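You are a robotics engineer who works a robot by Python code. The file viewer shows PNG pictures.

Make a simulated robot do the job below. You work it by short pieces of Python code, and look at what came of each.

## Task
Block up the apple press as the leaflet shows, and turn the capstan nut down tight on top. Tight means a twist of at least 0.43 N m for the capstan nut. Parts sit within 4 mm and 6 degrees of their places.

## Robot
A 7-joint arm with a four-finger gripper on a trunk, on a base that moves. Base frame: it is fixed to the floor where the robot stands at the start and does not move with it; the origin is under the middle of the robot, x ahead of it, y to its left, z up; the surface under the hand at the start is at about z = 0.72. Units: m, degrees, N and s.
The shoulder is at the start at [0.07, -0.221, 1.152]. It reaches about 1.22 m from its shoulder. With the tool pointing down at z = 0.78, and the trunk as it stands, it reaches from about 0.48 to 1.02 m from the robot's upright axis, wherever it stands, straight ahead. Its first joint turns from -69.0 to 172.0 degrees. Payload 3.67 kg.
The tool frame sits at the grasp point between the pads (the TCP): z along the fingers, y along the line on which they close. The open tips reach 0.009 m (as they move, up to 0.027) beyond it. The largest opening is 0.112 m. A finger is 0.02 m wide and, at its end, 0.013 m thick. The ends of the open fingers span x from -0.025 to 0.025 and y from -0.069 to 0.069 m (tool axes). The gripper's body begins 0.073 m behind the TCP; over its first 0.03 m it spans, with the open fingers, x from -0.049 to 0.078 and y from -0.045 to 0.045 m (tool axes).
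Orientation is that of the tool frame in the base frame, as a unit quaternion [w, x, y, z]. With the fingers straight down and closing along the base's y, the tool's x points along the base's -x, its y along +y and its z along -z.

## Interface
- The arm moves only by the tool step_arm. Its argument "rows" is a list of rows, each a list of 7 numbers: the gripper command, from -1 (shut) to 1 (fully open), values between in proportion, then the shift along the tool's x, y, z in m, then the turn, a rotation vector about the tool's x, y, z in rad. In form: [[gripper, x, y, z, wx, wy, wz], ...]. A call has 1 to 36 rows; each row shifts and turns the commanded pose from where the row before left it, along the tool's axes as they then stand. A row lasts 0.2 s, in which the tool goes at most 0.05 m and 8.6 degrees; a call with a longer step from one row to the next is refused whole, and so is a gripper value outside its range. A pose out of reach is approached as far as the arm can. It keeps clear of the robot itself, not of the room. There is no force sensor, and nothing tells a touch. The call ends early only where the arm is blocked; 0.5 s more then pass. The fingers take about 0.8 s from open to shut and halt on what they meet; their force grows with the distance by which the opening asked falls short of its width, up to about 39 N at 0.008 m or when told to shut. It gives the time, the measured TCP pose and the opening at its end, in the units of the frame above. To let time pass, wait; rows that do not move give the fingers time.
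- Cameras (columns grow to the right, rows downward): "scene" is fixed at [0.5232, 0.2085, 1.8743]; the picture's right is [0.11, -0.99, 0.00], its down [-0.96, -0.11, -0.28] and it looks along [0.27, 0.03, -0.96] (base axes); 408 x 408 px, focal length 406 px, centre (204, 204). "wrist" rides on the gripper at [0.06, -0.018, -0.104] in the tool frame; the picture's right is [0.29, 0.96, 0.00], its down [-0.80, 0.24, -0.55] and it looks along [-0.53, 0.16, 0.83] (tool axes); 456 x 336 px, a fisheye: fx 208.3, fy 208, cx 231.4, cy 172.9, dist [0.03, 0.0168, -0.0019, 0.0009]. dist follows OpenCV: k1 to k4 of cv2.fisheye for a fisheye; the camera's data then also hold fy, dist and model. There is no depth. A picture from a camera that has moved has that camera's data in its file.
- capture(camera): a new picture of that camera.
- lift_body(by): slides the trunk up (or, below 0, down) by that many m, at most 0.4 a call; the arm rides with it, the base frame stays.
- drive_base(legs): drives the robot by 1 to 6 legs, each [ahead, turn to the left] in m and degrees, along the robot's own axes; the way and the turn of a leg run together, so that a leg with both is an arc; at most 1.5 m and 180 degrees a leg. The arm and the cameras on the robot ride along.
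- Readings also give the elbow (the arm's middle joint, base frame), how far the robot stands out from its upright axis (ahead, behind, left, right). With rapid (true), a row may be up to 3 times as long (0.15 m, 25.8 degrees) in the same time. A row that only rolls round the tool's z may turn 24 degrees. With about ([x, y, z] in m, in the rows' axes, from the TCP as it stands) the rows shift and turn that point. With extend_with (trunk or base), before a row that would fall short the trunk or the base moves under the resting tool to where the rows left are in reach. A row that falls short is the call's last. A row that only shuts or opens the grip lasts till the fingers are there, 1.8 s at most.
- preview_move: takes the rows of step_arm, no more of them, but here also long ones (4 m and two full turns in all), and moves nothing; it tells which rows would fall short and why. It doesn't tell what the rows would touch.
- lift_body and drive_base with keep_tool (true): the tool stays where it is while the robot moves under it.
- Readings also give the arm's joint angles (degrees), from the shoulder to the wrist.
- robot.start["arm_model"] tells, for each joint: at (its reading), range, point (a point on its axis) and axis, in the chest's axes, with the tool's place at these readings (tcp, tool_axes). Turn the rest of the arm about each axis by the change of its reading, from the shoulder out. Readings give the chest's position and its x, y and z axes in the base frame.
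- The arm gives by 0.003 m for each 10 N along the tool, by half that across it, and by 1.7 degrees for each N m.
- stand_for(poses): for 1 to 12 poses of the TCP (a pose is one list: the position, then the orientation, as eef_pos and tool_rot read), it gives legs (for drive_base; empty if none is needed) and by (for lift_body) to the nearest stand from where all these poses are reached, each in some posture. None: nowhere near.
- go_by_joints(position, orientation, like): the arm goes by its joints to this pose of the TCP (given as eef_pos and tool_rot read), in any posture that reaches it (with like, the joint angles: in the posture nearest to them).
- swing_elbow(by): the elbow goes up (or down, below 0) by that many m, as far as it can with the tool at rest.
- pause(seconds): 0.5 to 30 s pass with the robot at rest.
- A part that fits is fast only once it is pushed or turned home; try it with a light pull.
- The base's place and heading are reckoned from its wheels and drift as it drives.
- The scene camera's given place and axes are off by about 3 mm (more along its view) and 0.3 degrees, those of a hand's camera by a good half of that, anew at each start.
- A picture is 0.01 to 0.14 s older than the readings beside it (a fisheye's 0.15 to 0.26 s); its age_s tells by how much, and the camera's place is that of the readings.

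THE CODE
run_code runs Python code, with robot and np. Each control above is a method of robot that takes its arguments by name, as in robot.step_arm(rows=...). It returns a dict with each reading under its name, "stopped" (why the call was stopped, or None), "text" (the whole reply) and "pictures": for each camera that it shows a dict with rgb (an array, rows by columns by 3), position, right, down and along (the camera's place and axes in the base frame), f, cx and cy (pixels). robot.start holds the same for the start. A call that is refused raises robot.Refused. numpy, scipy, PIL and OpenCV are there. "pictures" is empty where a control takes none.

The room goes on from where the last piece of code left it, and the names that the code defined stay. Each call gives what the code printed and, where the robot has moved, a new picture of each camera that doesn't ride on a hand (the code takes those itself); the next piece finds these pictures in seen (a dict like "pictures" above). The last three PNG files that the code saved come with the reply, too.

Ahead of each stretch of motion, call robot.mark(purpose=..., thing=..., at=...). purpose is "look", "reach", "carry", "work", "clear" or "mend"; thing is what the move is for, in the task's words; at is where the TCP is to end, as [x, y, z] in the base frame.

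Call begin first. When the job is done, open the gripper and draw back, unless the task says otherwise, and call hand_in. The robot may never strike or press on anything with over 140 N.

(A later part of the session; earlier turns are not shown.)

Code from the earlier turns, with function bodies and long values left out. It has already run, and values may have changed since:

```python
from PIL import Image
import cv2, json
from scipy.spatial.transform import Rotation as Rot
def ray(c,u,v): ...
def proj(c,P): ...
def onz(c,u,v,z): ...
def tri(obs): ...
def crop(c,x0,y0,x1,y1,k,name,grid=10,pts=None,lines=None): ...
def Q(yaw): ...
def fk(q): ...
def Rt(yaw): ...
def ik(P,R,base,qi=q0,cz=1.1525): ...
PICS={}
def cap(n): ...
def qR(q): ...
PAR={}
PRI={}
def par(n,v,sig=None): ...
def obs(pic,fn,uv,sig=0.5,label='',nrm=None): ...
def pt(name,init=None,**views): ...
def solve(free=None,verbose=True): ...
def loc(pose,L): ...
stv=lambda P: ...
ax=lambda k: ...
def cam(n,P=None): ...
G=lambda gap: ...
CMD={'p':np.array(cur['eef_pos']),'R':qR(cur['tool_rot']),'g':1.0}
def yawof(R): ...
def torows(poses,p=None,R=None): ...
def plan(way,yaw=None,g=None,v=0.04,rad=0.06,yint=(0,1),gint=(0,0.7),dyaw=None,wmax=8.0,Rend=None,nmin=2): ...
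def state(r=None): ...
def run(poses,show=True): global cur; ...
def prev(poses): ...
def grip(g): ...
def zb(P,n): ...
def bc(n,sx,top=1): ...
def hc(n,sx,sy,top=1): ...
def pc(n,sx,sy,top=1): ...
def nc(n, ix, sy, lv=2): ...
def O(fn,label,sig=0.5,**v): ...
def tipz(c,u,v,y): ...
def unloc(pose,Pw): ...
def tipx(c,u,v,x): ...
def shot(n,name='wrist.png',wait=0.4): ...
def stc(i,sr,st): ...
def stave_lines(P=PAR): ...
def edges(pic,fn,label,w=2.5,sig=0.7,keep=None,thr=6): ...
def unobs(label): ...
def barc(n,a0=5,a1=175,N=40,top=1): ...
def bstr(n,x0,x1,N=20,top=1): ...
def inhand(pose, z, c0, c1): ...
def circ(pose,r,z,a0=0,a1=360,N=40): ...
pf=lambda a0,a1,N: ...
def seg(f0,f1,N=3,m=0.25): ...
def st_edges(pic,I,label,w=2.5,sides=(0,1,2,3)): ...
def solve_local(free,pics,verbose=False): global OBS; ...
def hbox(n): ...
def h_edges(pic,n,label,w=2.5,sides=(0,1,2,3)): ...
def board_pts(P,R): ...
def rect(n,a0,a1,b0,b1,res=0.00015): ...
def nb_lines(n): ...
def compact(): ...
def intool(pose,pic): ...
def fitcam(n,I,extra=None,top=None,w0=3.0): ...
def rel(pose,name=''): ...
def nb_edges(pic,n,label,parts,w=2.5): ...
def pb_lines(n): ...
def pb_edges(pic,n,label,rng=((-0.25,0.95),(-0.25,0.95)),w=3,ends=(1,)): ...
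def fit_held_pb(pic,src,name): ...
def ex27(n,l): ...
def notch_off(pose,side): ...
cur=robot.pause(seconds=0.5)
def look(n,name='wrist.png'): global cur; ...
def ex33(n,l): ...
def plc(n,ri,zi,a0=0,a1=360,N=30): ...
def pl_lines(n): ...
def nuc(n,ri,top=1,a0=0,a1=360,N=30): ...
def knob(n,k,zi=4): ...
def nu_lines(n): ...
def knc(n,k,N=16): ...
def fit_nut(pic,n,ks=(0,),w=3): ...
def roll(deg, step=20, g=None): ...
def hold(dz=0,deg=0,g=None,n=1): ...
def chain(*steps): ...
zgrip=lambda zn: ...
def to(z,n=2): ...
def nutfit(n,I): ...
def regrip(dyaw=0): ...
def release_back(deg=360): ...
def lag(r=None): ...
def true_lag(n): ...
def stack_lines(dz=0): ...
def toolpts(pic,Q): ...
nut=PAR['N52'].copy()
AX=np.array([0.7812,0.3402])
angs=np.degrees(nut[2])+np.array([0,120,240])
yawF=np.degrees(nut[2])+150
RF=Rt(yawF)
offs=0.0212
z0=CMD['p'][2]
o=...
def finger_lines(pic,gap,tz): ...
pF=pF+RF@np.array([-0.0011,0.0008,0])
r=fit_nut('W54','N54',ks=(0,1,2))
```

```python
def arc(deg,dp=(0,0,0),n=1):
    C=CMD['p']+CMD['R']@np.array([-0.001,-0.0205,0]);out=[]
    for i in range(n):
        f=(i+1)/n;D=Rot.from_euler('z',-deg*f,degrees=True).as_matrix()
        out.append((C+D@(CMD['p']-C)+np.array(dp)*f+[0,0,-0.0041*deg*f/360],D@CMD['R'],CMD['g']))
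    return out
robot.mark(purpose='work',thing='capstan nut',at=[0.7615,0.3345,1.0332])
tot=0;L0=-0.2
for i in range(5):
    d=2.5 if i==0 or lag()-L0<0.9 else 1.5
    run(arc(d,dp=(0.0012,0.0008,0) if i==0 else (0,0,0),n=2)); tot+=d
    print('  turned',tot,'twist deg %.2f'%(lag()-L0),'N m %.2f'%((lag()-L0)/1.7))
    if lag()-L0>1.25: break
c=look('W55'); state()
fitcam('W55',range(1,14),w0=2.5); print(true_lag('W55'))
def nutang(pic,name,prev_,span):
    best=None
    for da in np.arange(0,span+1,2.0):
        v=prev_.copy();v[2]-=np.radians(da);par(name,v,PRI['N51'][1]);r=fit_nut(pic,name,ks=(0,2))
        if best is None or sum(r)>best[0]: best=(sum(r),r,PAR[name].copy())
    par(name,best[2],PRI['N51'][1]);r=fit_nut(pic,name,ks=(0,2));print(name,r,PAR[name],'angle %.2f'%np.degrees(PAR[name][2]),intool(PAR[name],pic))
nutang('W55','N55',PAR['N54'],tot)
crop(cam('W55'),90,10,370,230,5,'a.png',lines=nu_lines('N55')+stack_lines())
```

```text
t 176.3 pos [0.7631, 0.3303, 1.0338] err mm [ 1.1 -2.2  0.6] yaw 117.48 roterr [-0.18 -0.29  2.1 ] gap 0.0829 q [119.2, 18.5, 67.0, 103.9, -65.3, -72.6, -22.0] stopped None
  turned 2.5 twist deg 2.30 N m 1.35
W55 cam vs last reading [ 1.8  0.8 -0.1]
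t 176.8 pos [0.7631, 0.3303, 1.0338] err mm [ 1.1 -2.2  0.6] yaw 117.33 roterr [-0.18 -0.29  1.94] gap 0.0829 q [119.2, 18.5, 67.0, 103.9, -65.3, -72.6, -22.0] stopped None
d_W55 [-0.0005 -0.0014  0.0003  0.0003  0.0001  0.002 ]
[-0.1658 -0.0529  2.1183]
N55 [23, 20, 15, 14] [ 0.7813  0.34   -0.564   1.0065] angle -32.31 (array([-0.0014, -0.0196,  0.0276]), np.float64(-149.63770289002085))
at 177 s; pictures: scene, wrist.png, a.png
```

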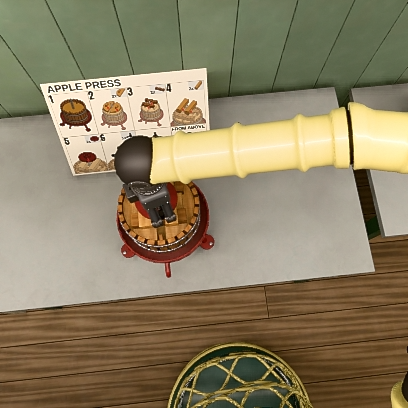

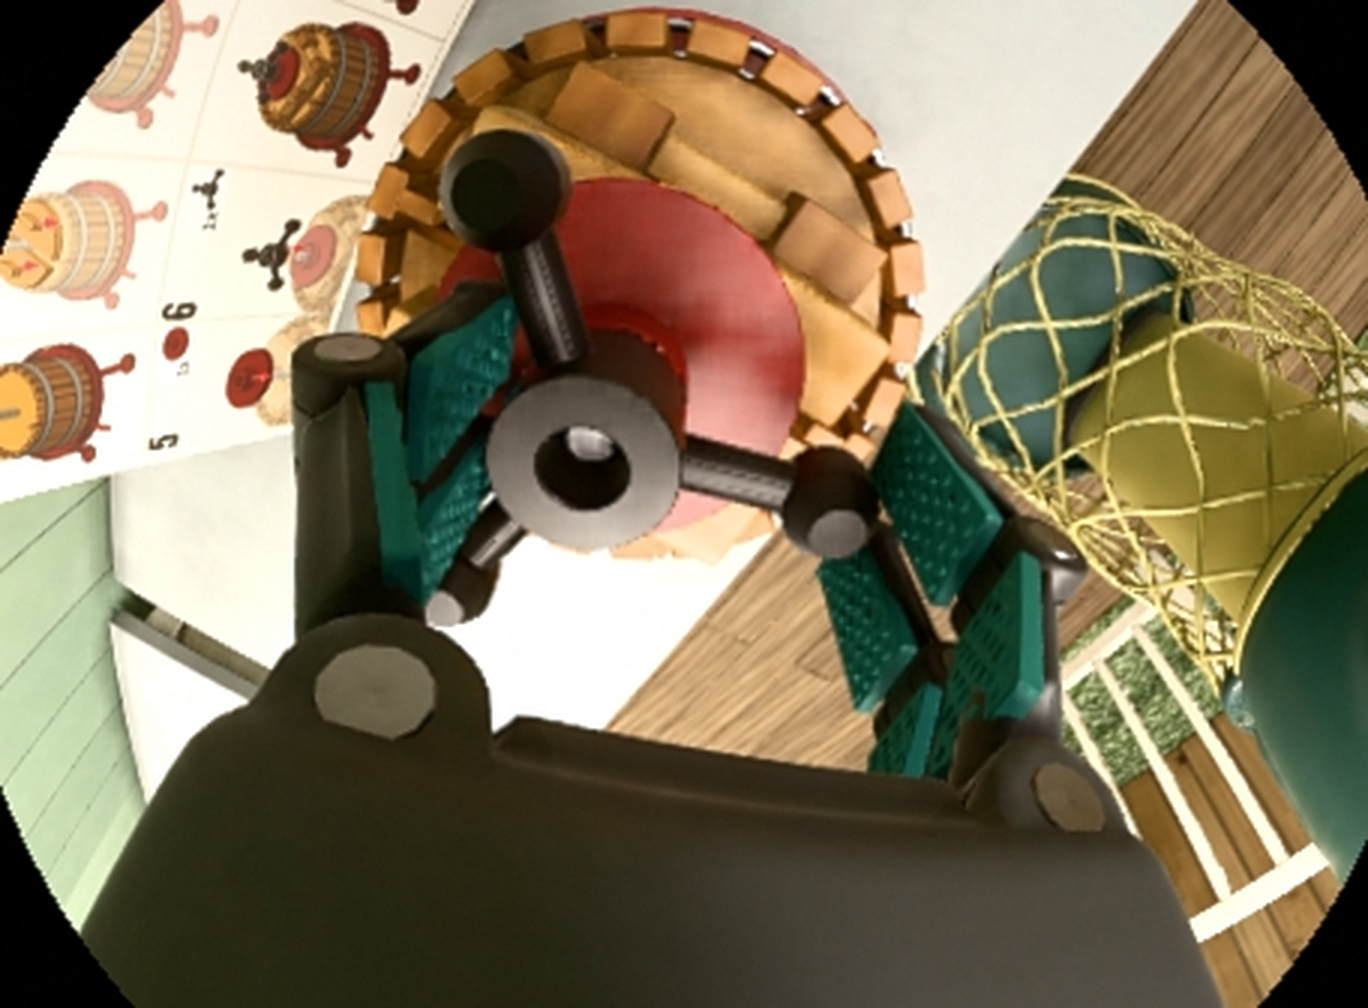

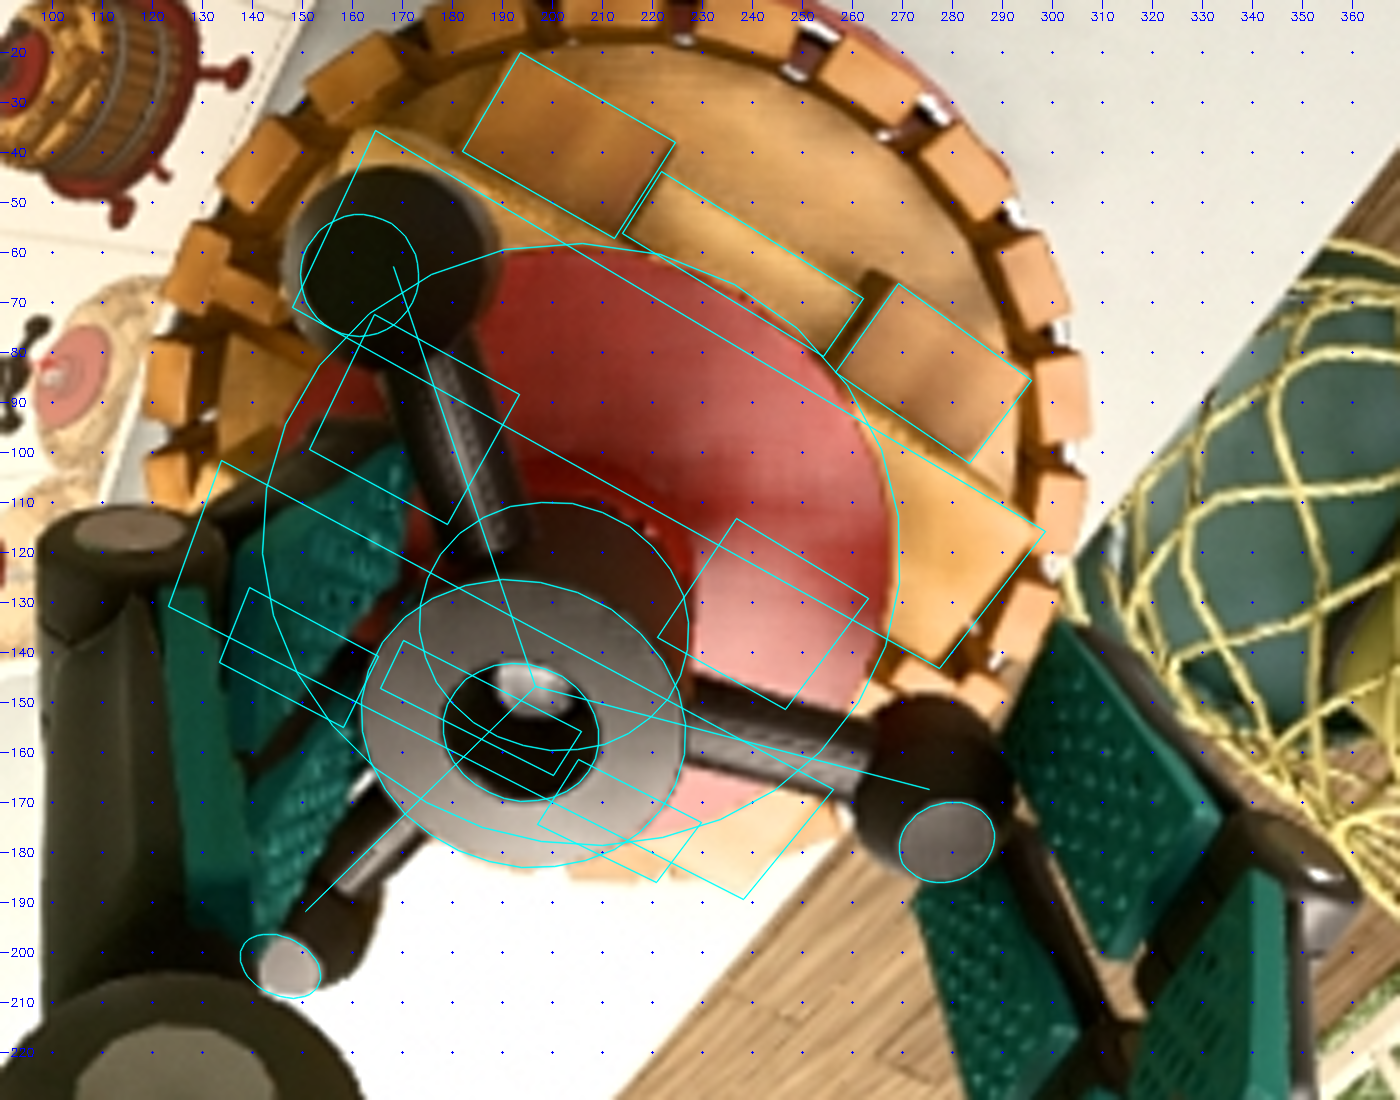

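```python
print(PAR['plate'],PAR['PLf'],PAR['PL50'],[ (k,PAR[k]) for k in ('NW48','NW49','NW50','N51','N53','N55')])
tiles=[]
for n in ('W48','W49','W50','W51','W52','W53','W54','W55'):
    c=cam(n);Rw=qR(PICS[n]['q']);d=c['position'][:2]-AX;d/=np.linalg.norm(d)
    u,v=proj(c,np.array([[*(AX+d*0.019),1.005]]))[0];u,v=int(u),int(v)
    t=c['rgb'][v-22:v+22,u-36:u+36].astype(float)/255
    t=(t**0.6*255).astype(np.uint8);t=cv2.resize(t,None,fx=9,fy=9,interpolation=cv2.INTER_CUBIC).copy();cv2.putText(t,n,(5,20),0,.7,(255,255,0),2);tiles.append(t)
Image.fromarray(np.vstack([np.hstack(tiles[i:i+2]) for i in range(0,8,2)])).save('a.png')
```

```text
[0.0507 0.0081 0.02   0.0264 0.0092] [0.7812 0.3392 0.     0.9779] [0.7807 0.3393 0.     0.9783] [('NW48', array([0.7813, 0.3385, 1.5767, 1.0141])), ('NW49', array([0.7813, 0.3384, 1.8432, 1.0102])), ('NW50', array([0.7812, 0.3381, 1.8564, 1.0065])), ('N51', array([ 0.7813,  0.3397, -0.5622,  1.0063])), ('N53', array([ 0.7812,  0.3399, -0.5639,  1.0064])), ('N55', array([ 0.7813,  0.34  , -0.564 ,  1.0065]))]
at 177 s; pictures: a.png
```

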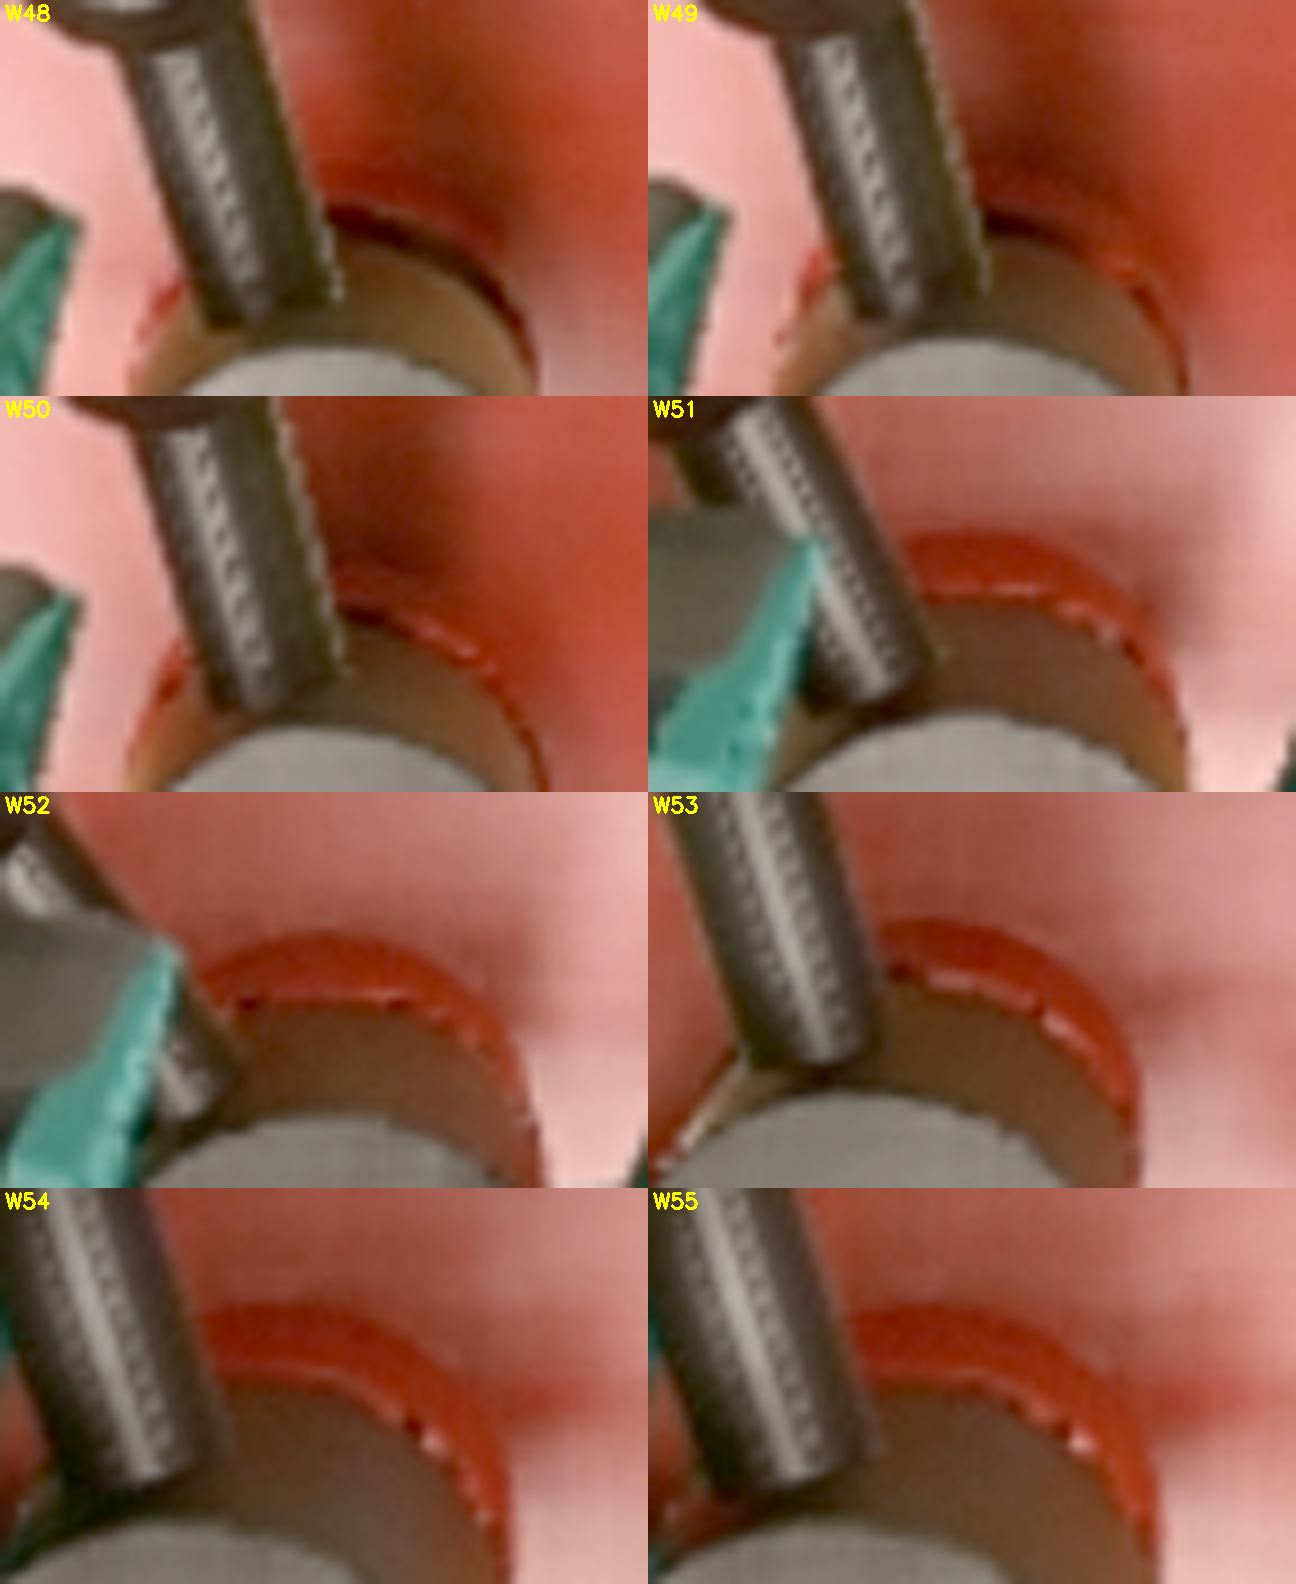

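```python
cur=robot.pause(seconds=1.0)
c=look('W56'); state()
fitcam('W56',range(1,14),w0=2.5); print(true_lag('W56'))
nutang('W56','N56',PAR['N55'],0)
def regrot(a,b):
    A=cv2.cvtColor(PICS[a]['rgb'],cv2.COLOR_RGB2GRAY);B=cv2.cvtColor(PICS[b]['rgb'],cv2.COLOR_RGB2GRAY)
    m=np.zeros_like(A);m[10:150,20:110]=255;m[70:140,320:420]=255
    p0=cv2.goodFeaturesToTrack(A,150,0.03,4,mask=m);p1,st,_=cv2.calcOpticalFlowPyrLK(A,B,p0,None,winSize=(11,11),maxLevel=1)
    p0=p0[st==1];p1=p1[st==1];c=PICS[a]
    d0=np.array([ray(c,*p) for p in p0]);d1=np.array([ray(c,*p) for p in p1])
    P0=np.array([onz(c,*p,0.78) for p in p0])[:,:2]-AX;P1=np.array([onz(c,*p,0.78) for p in p1])[:,:2]-AX
    return np.median(np.degrees(np.arctan2(P0[:,0]*P1[:,1]-P0[:,1]*P1[:,0],(P0*P1).sum(1))))
print('hand+nut turned clockwise by',regrot('W54','W55'),regrot('W55','W56'))
```

```text
W56 cam vs last reading [ 0.1  0.2 -1. ]
t 178.3 pos [0.7632, 0.3304, 1.0339] err mm [ 1.2 -2.1  0.7] yaw 117.48 roterr [-0.51  0.05  2.1 ] gap 0.0829 q [119.1, 18.5, 67.0, 103.8, -65.1, -72.8, -22.0] stopped None
d_W56 [ 0.0001 -0.0011  0.0012 -0.0001 -0.0001 -0.0002]
[-0.3749 -0.1184  2.0991]
N56 [23, 20, 16, 14] [ 0.781   0.3401 -0.5631  1.0063] angle -32.26 (array([-0.0015, -0.0207,  0.0277]), np.float64(-149.74723390062618))
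hand+nut turned clockwise by 0.2460923613639434 0.06632881814884782
at 178 s; pictures: scene, wrist.png
```

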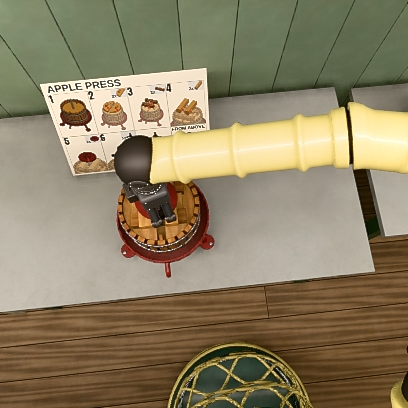

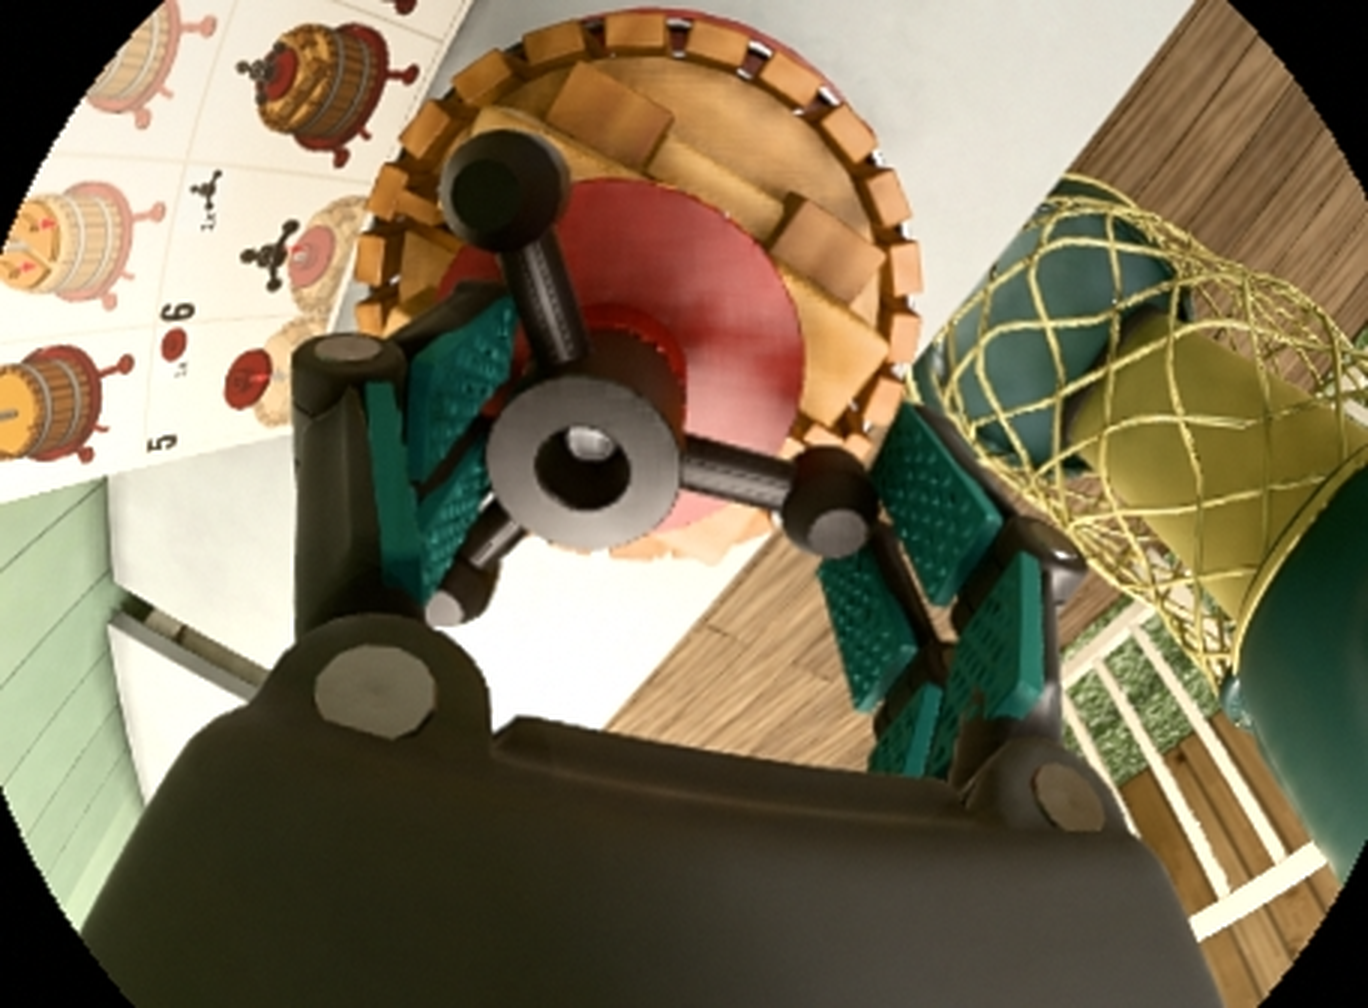

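```python
end=[0.775,0.18,1.125]
robot.mark(purpose='clear',thing='capstan nut',at=end)
grip(G(0.102)); print('lag after release',lag())
p=CMD['p'].copy()
o=plan([[p[0],p[1],1.11],end],g=1,v=0.04,rad=0.04)
for P,R,g_ in o: print(np.round(P,4))
run(o)
c=look('W57'); state()
```

```text
t 178.9 pos [0.7628, 0.3326, 1.0327] err mm [ 0.8  0.1 -0.5] yaw 115.73 roterr [-0.22 -0.13  0.35] gap 0.1018 q [119.3, 18.3, 66.8, 103.8, -65.1, -72.4, -20.3] stopped None
lag after release 0.349470569809775
[0.762  0.3325 1.0472]
[0.762  0.3322 1.0752]
[0.7633 0.3173 1.1055]
[0.7661 0.2842 1.1148]
[0.7691 0.2495 1.1182]
[0.772  0.2147 1.1216]
[0.774  0.1916 1.1239]
[0.775 0.18  1.125]
t 181.0 pos [0.7753, 0.1796, 1.1242] err mm [ 0.3 -0.4 -0.8] yaw 115.42 roterr [ 0.23 -0.28  0.03] gap 0.1112 q [127.8, 35.8, 67.8, 114.1, -61.9, -80.0, -26.0] stopped None
W57 cam vs last reading [-0.5  0.4  0.5]
t 181.5 pos [0.7756, 0.1794, 1.1241] err mm [ 0.6 -0.6 -0.9] yaw 115.42 roterr [ 0.07 -0.32  0.03] gap 0.1112 q [127.8, 35.7, 67.8, 114.1, -61.9, -80.0, -26.0] stopped None
at 182 s; pictures: scene, wrist.png
```

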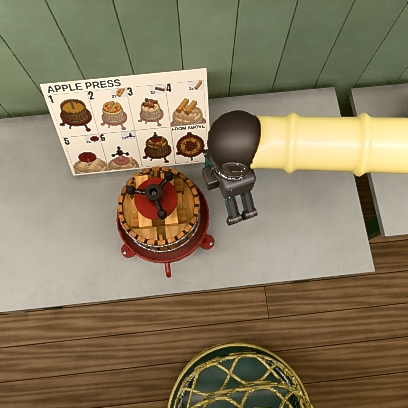

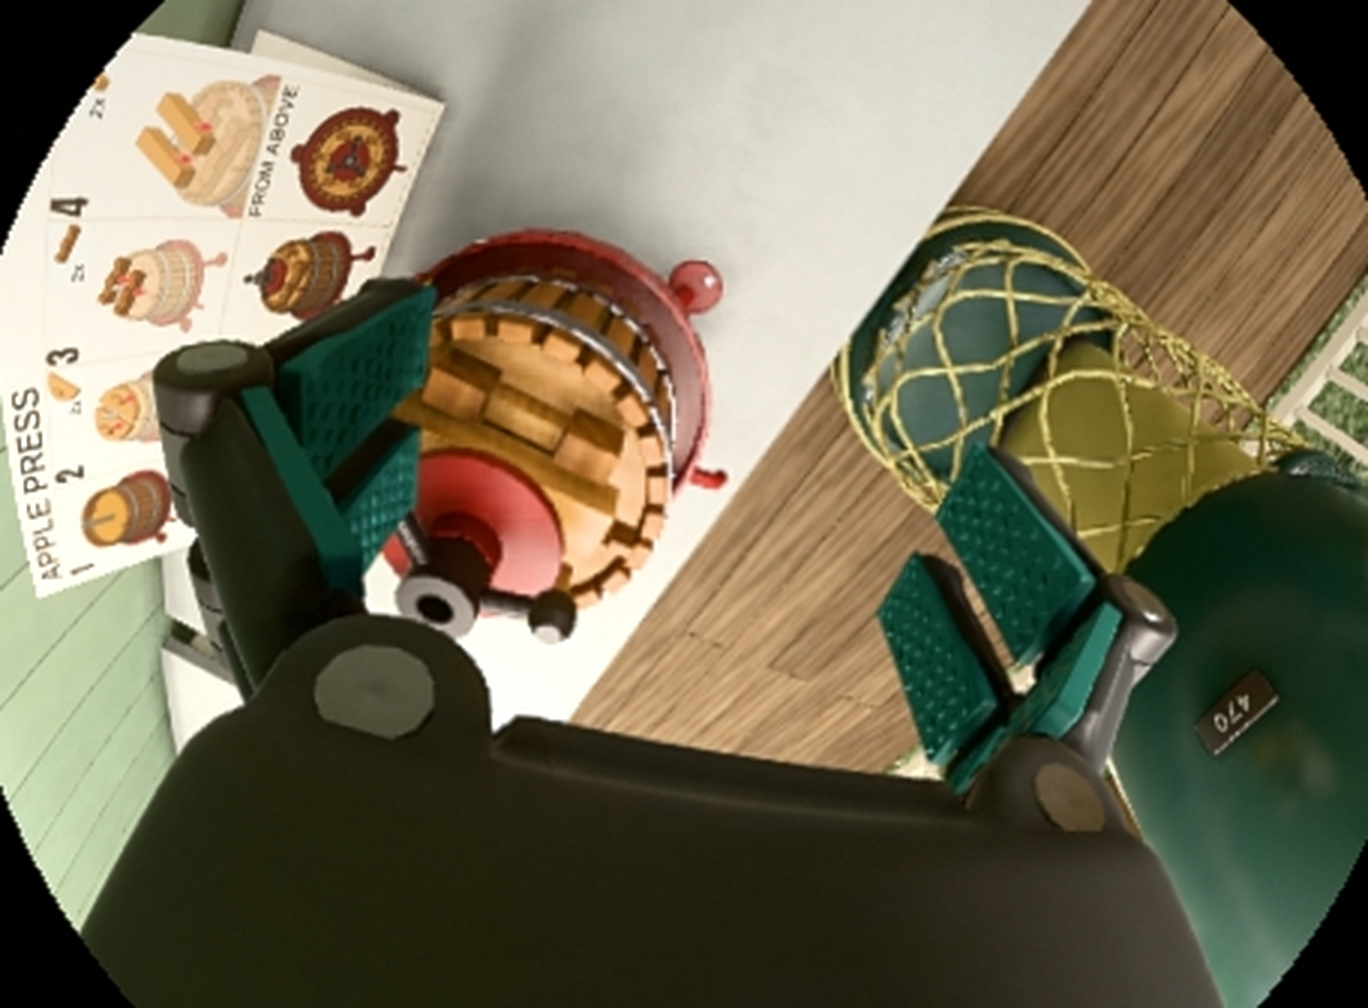

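```python
s=seen['scene']
im=cv2.resize(s['rgb'][120:285,105:225],None,fx=8,fy=8,interpolation=cv2.INTER_CUBIC);Image.fromarray(im).save('a.png')
fitcam('W57',range(14,24),w0=2.5)
crop(cam('W57'),115,85,245,225,9,'b.png',grid=0,lines=nu_lines('N56')+stack_lines())
crop(cam('W57'),115,85,245,225,9,'c.png',grid=0)
```

```text
d_W57 [ 0.0002 -0.0012  0.0007 -0.0003 -0.0008  0.    ]
at 182 s; pictures: a.png, b.png, c.png
```

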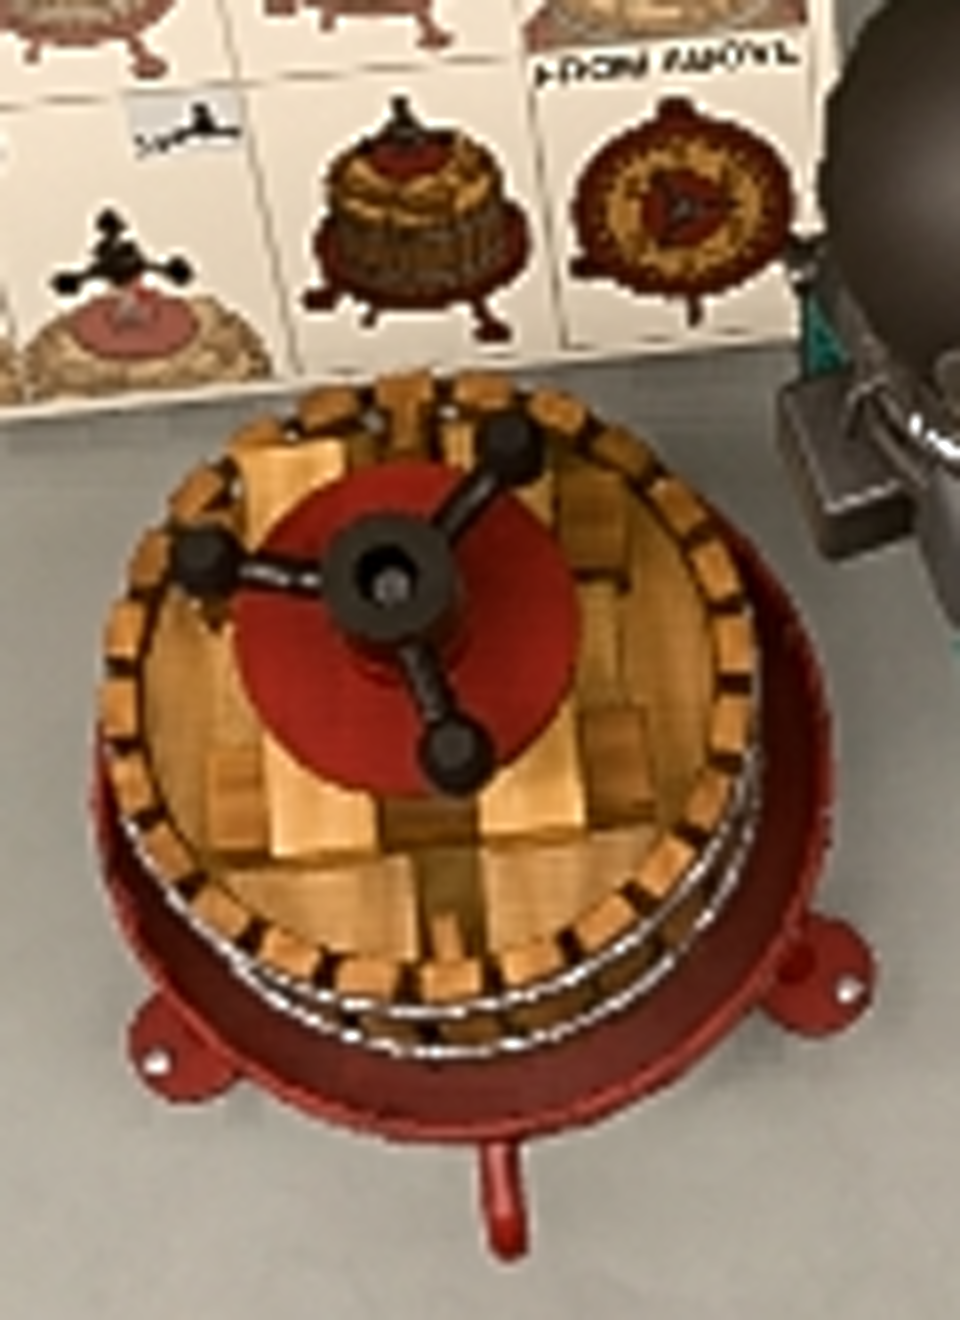

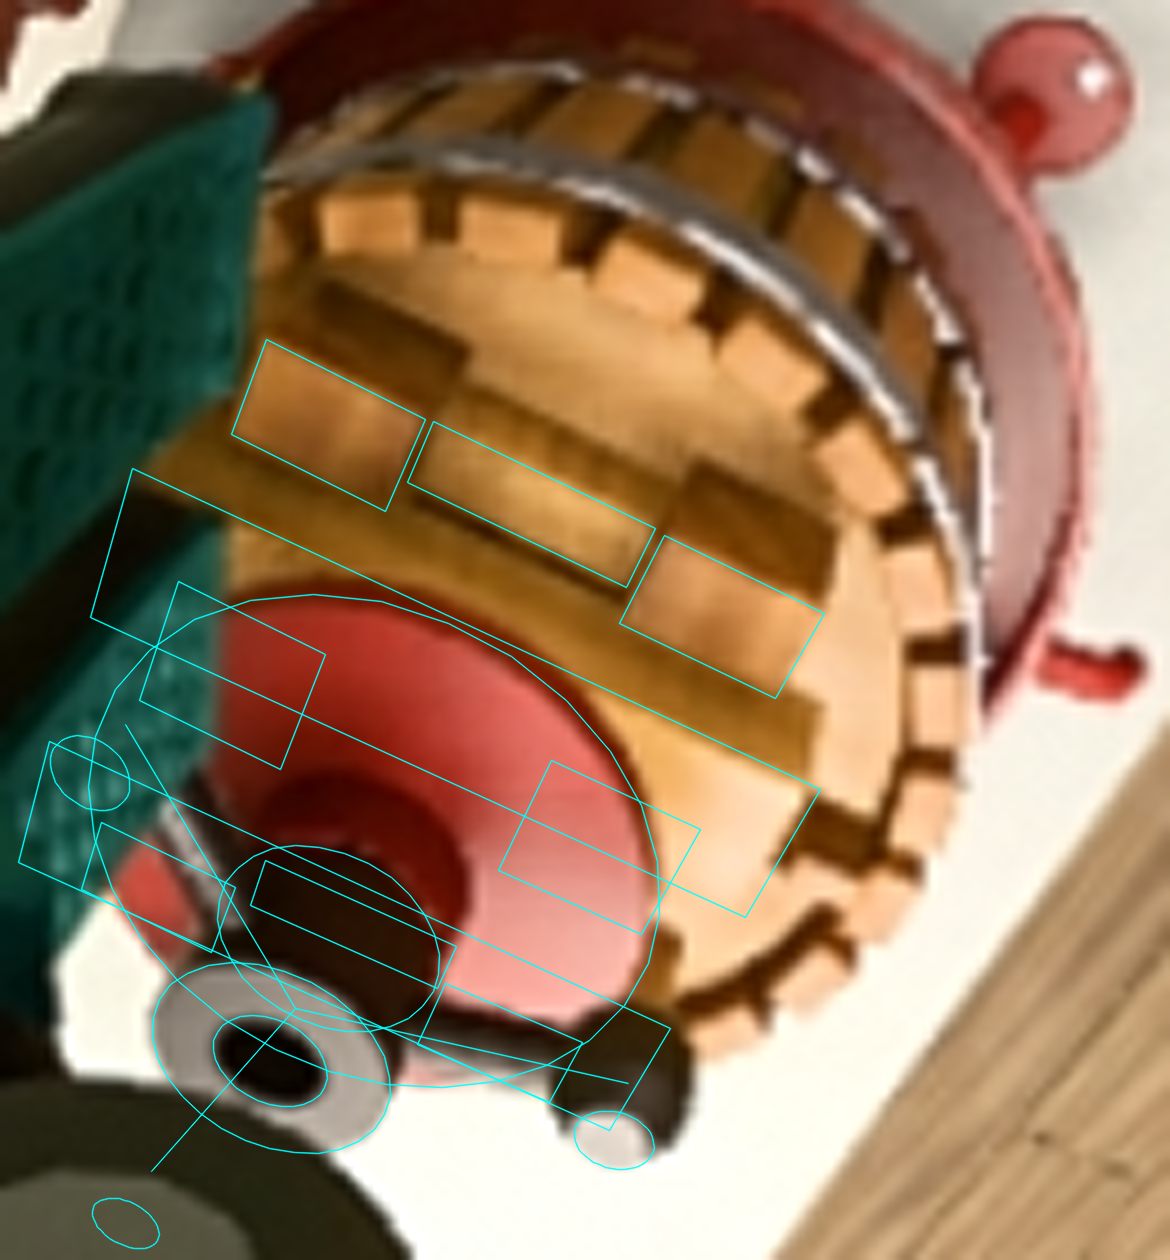

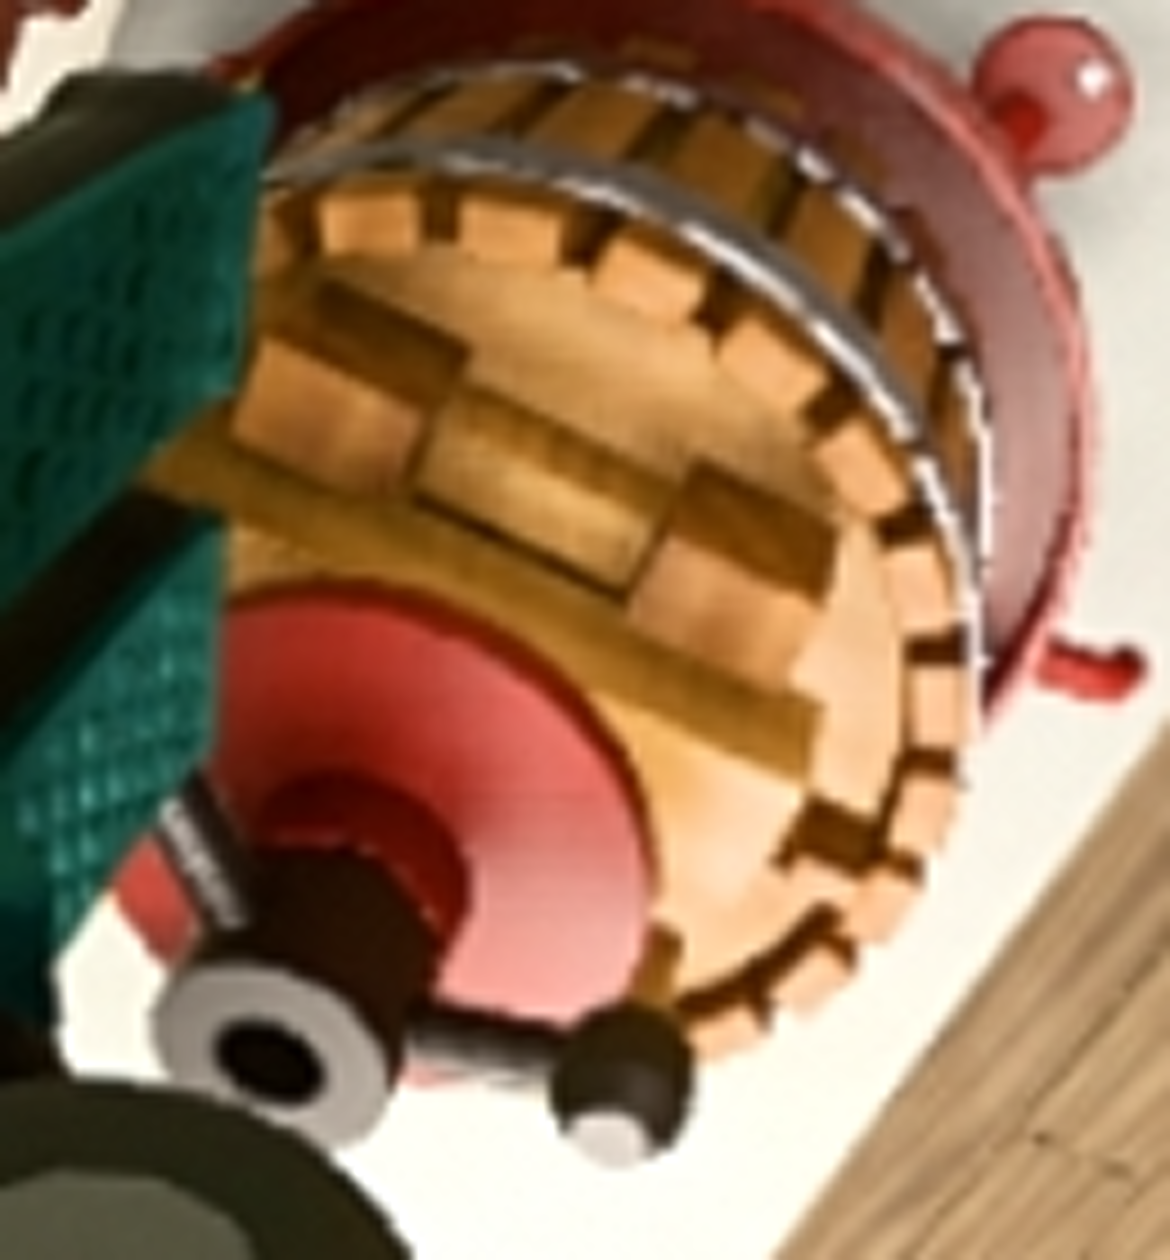

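Request:
hand_in()

```text
Handed in.
```

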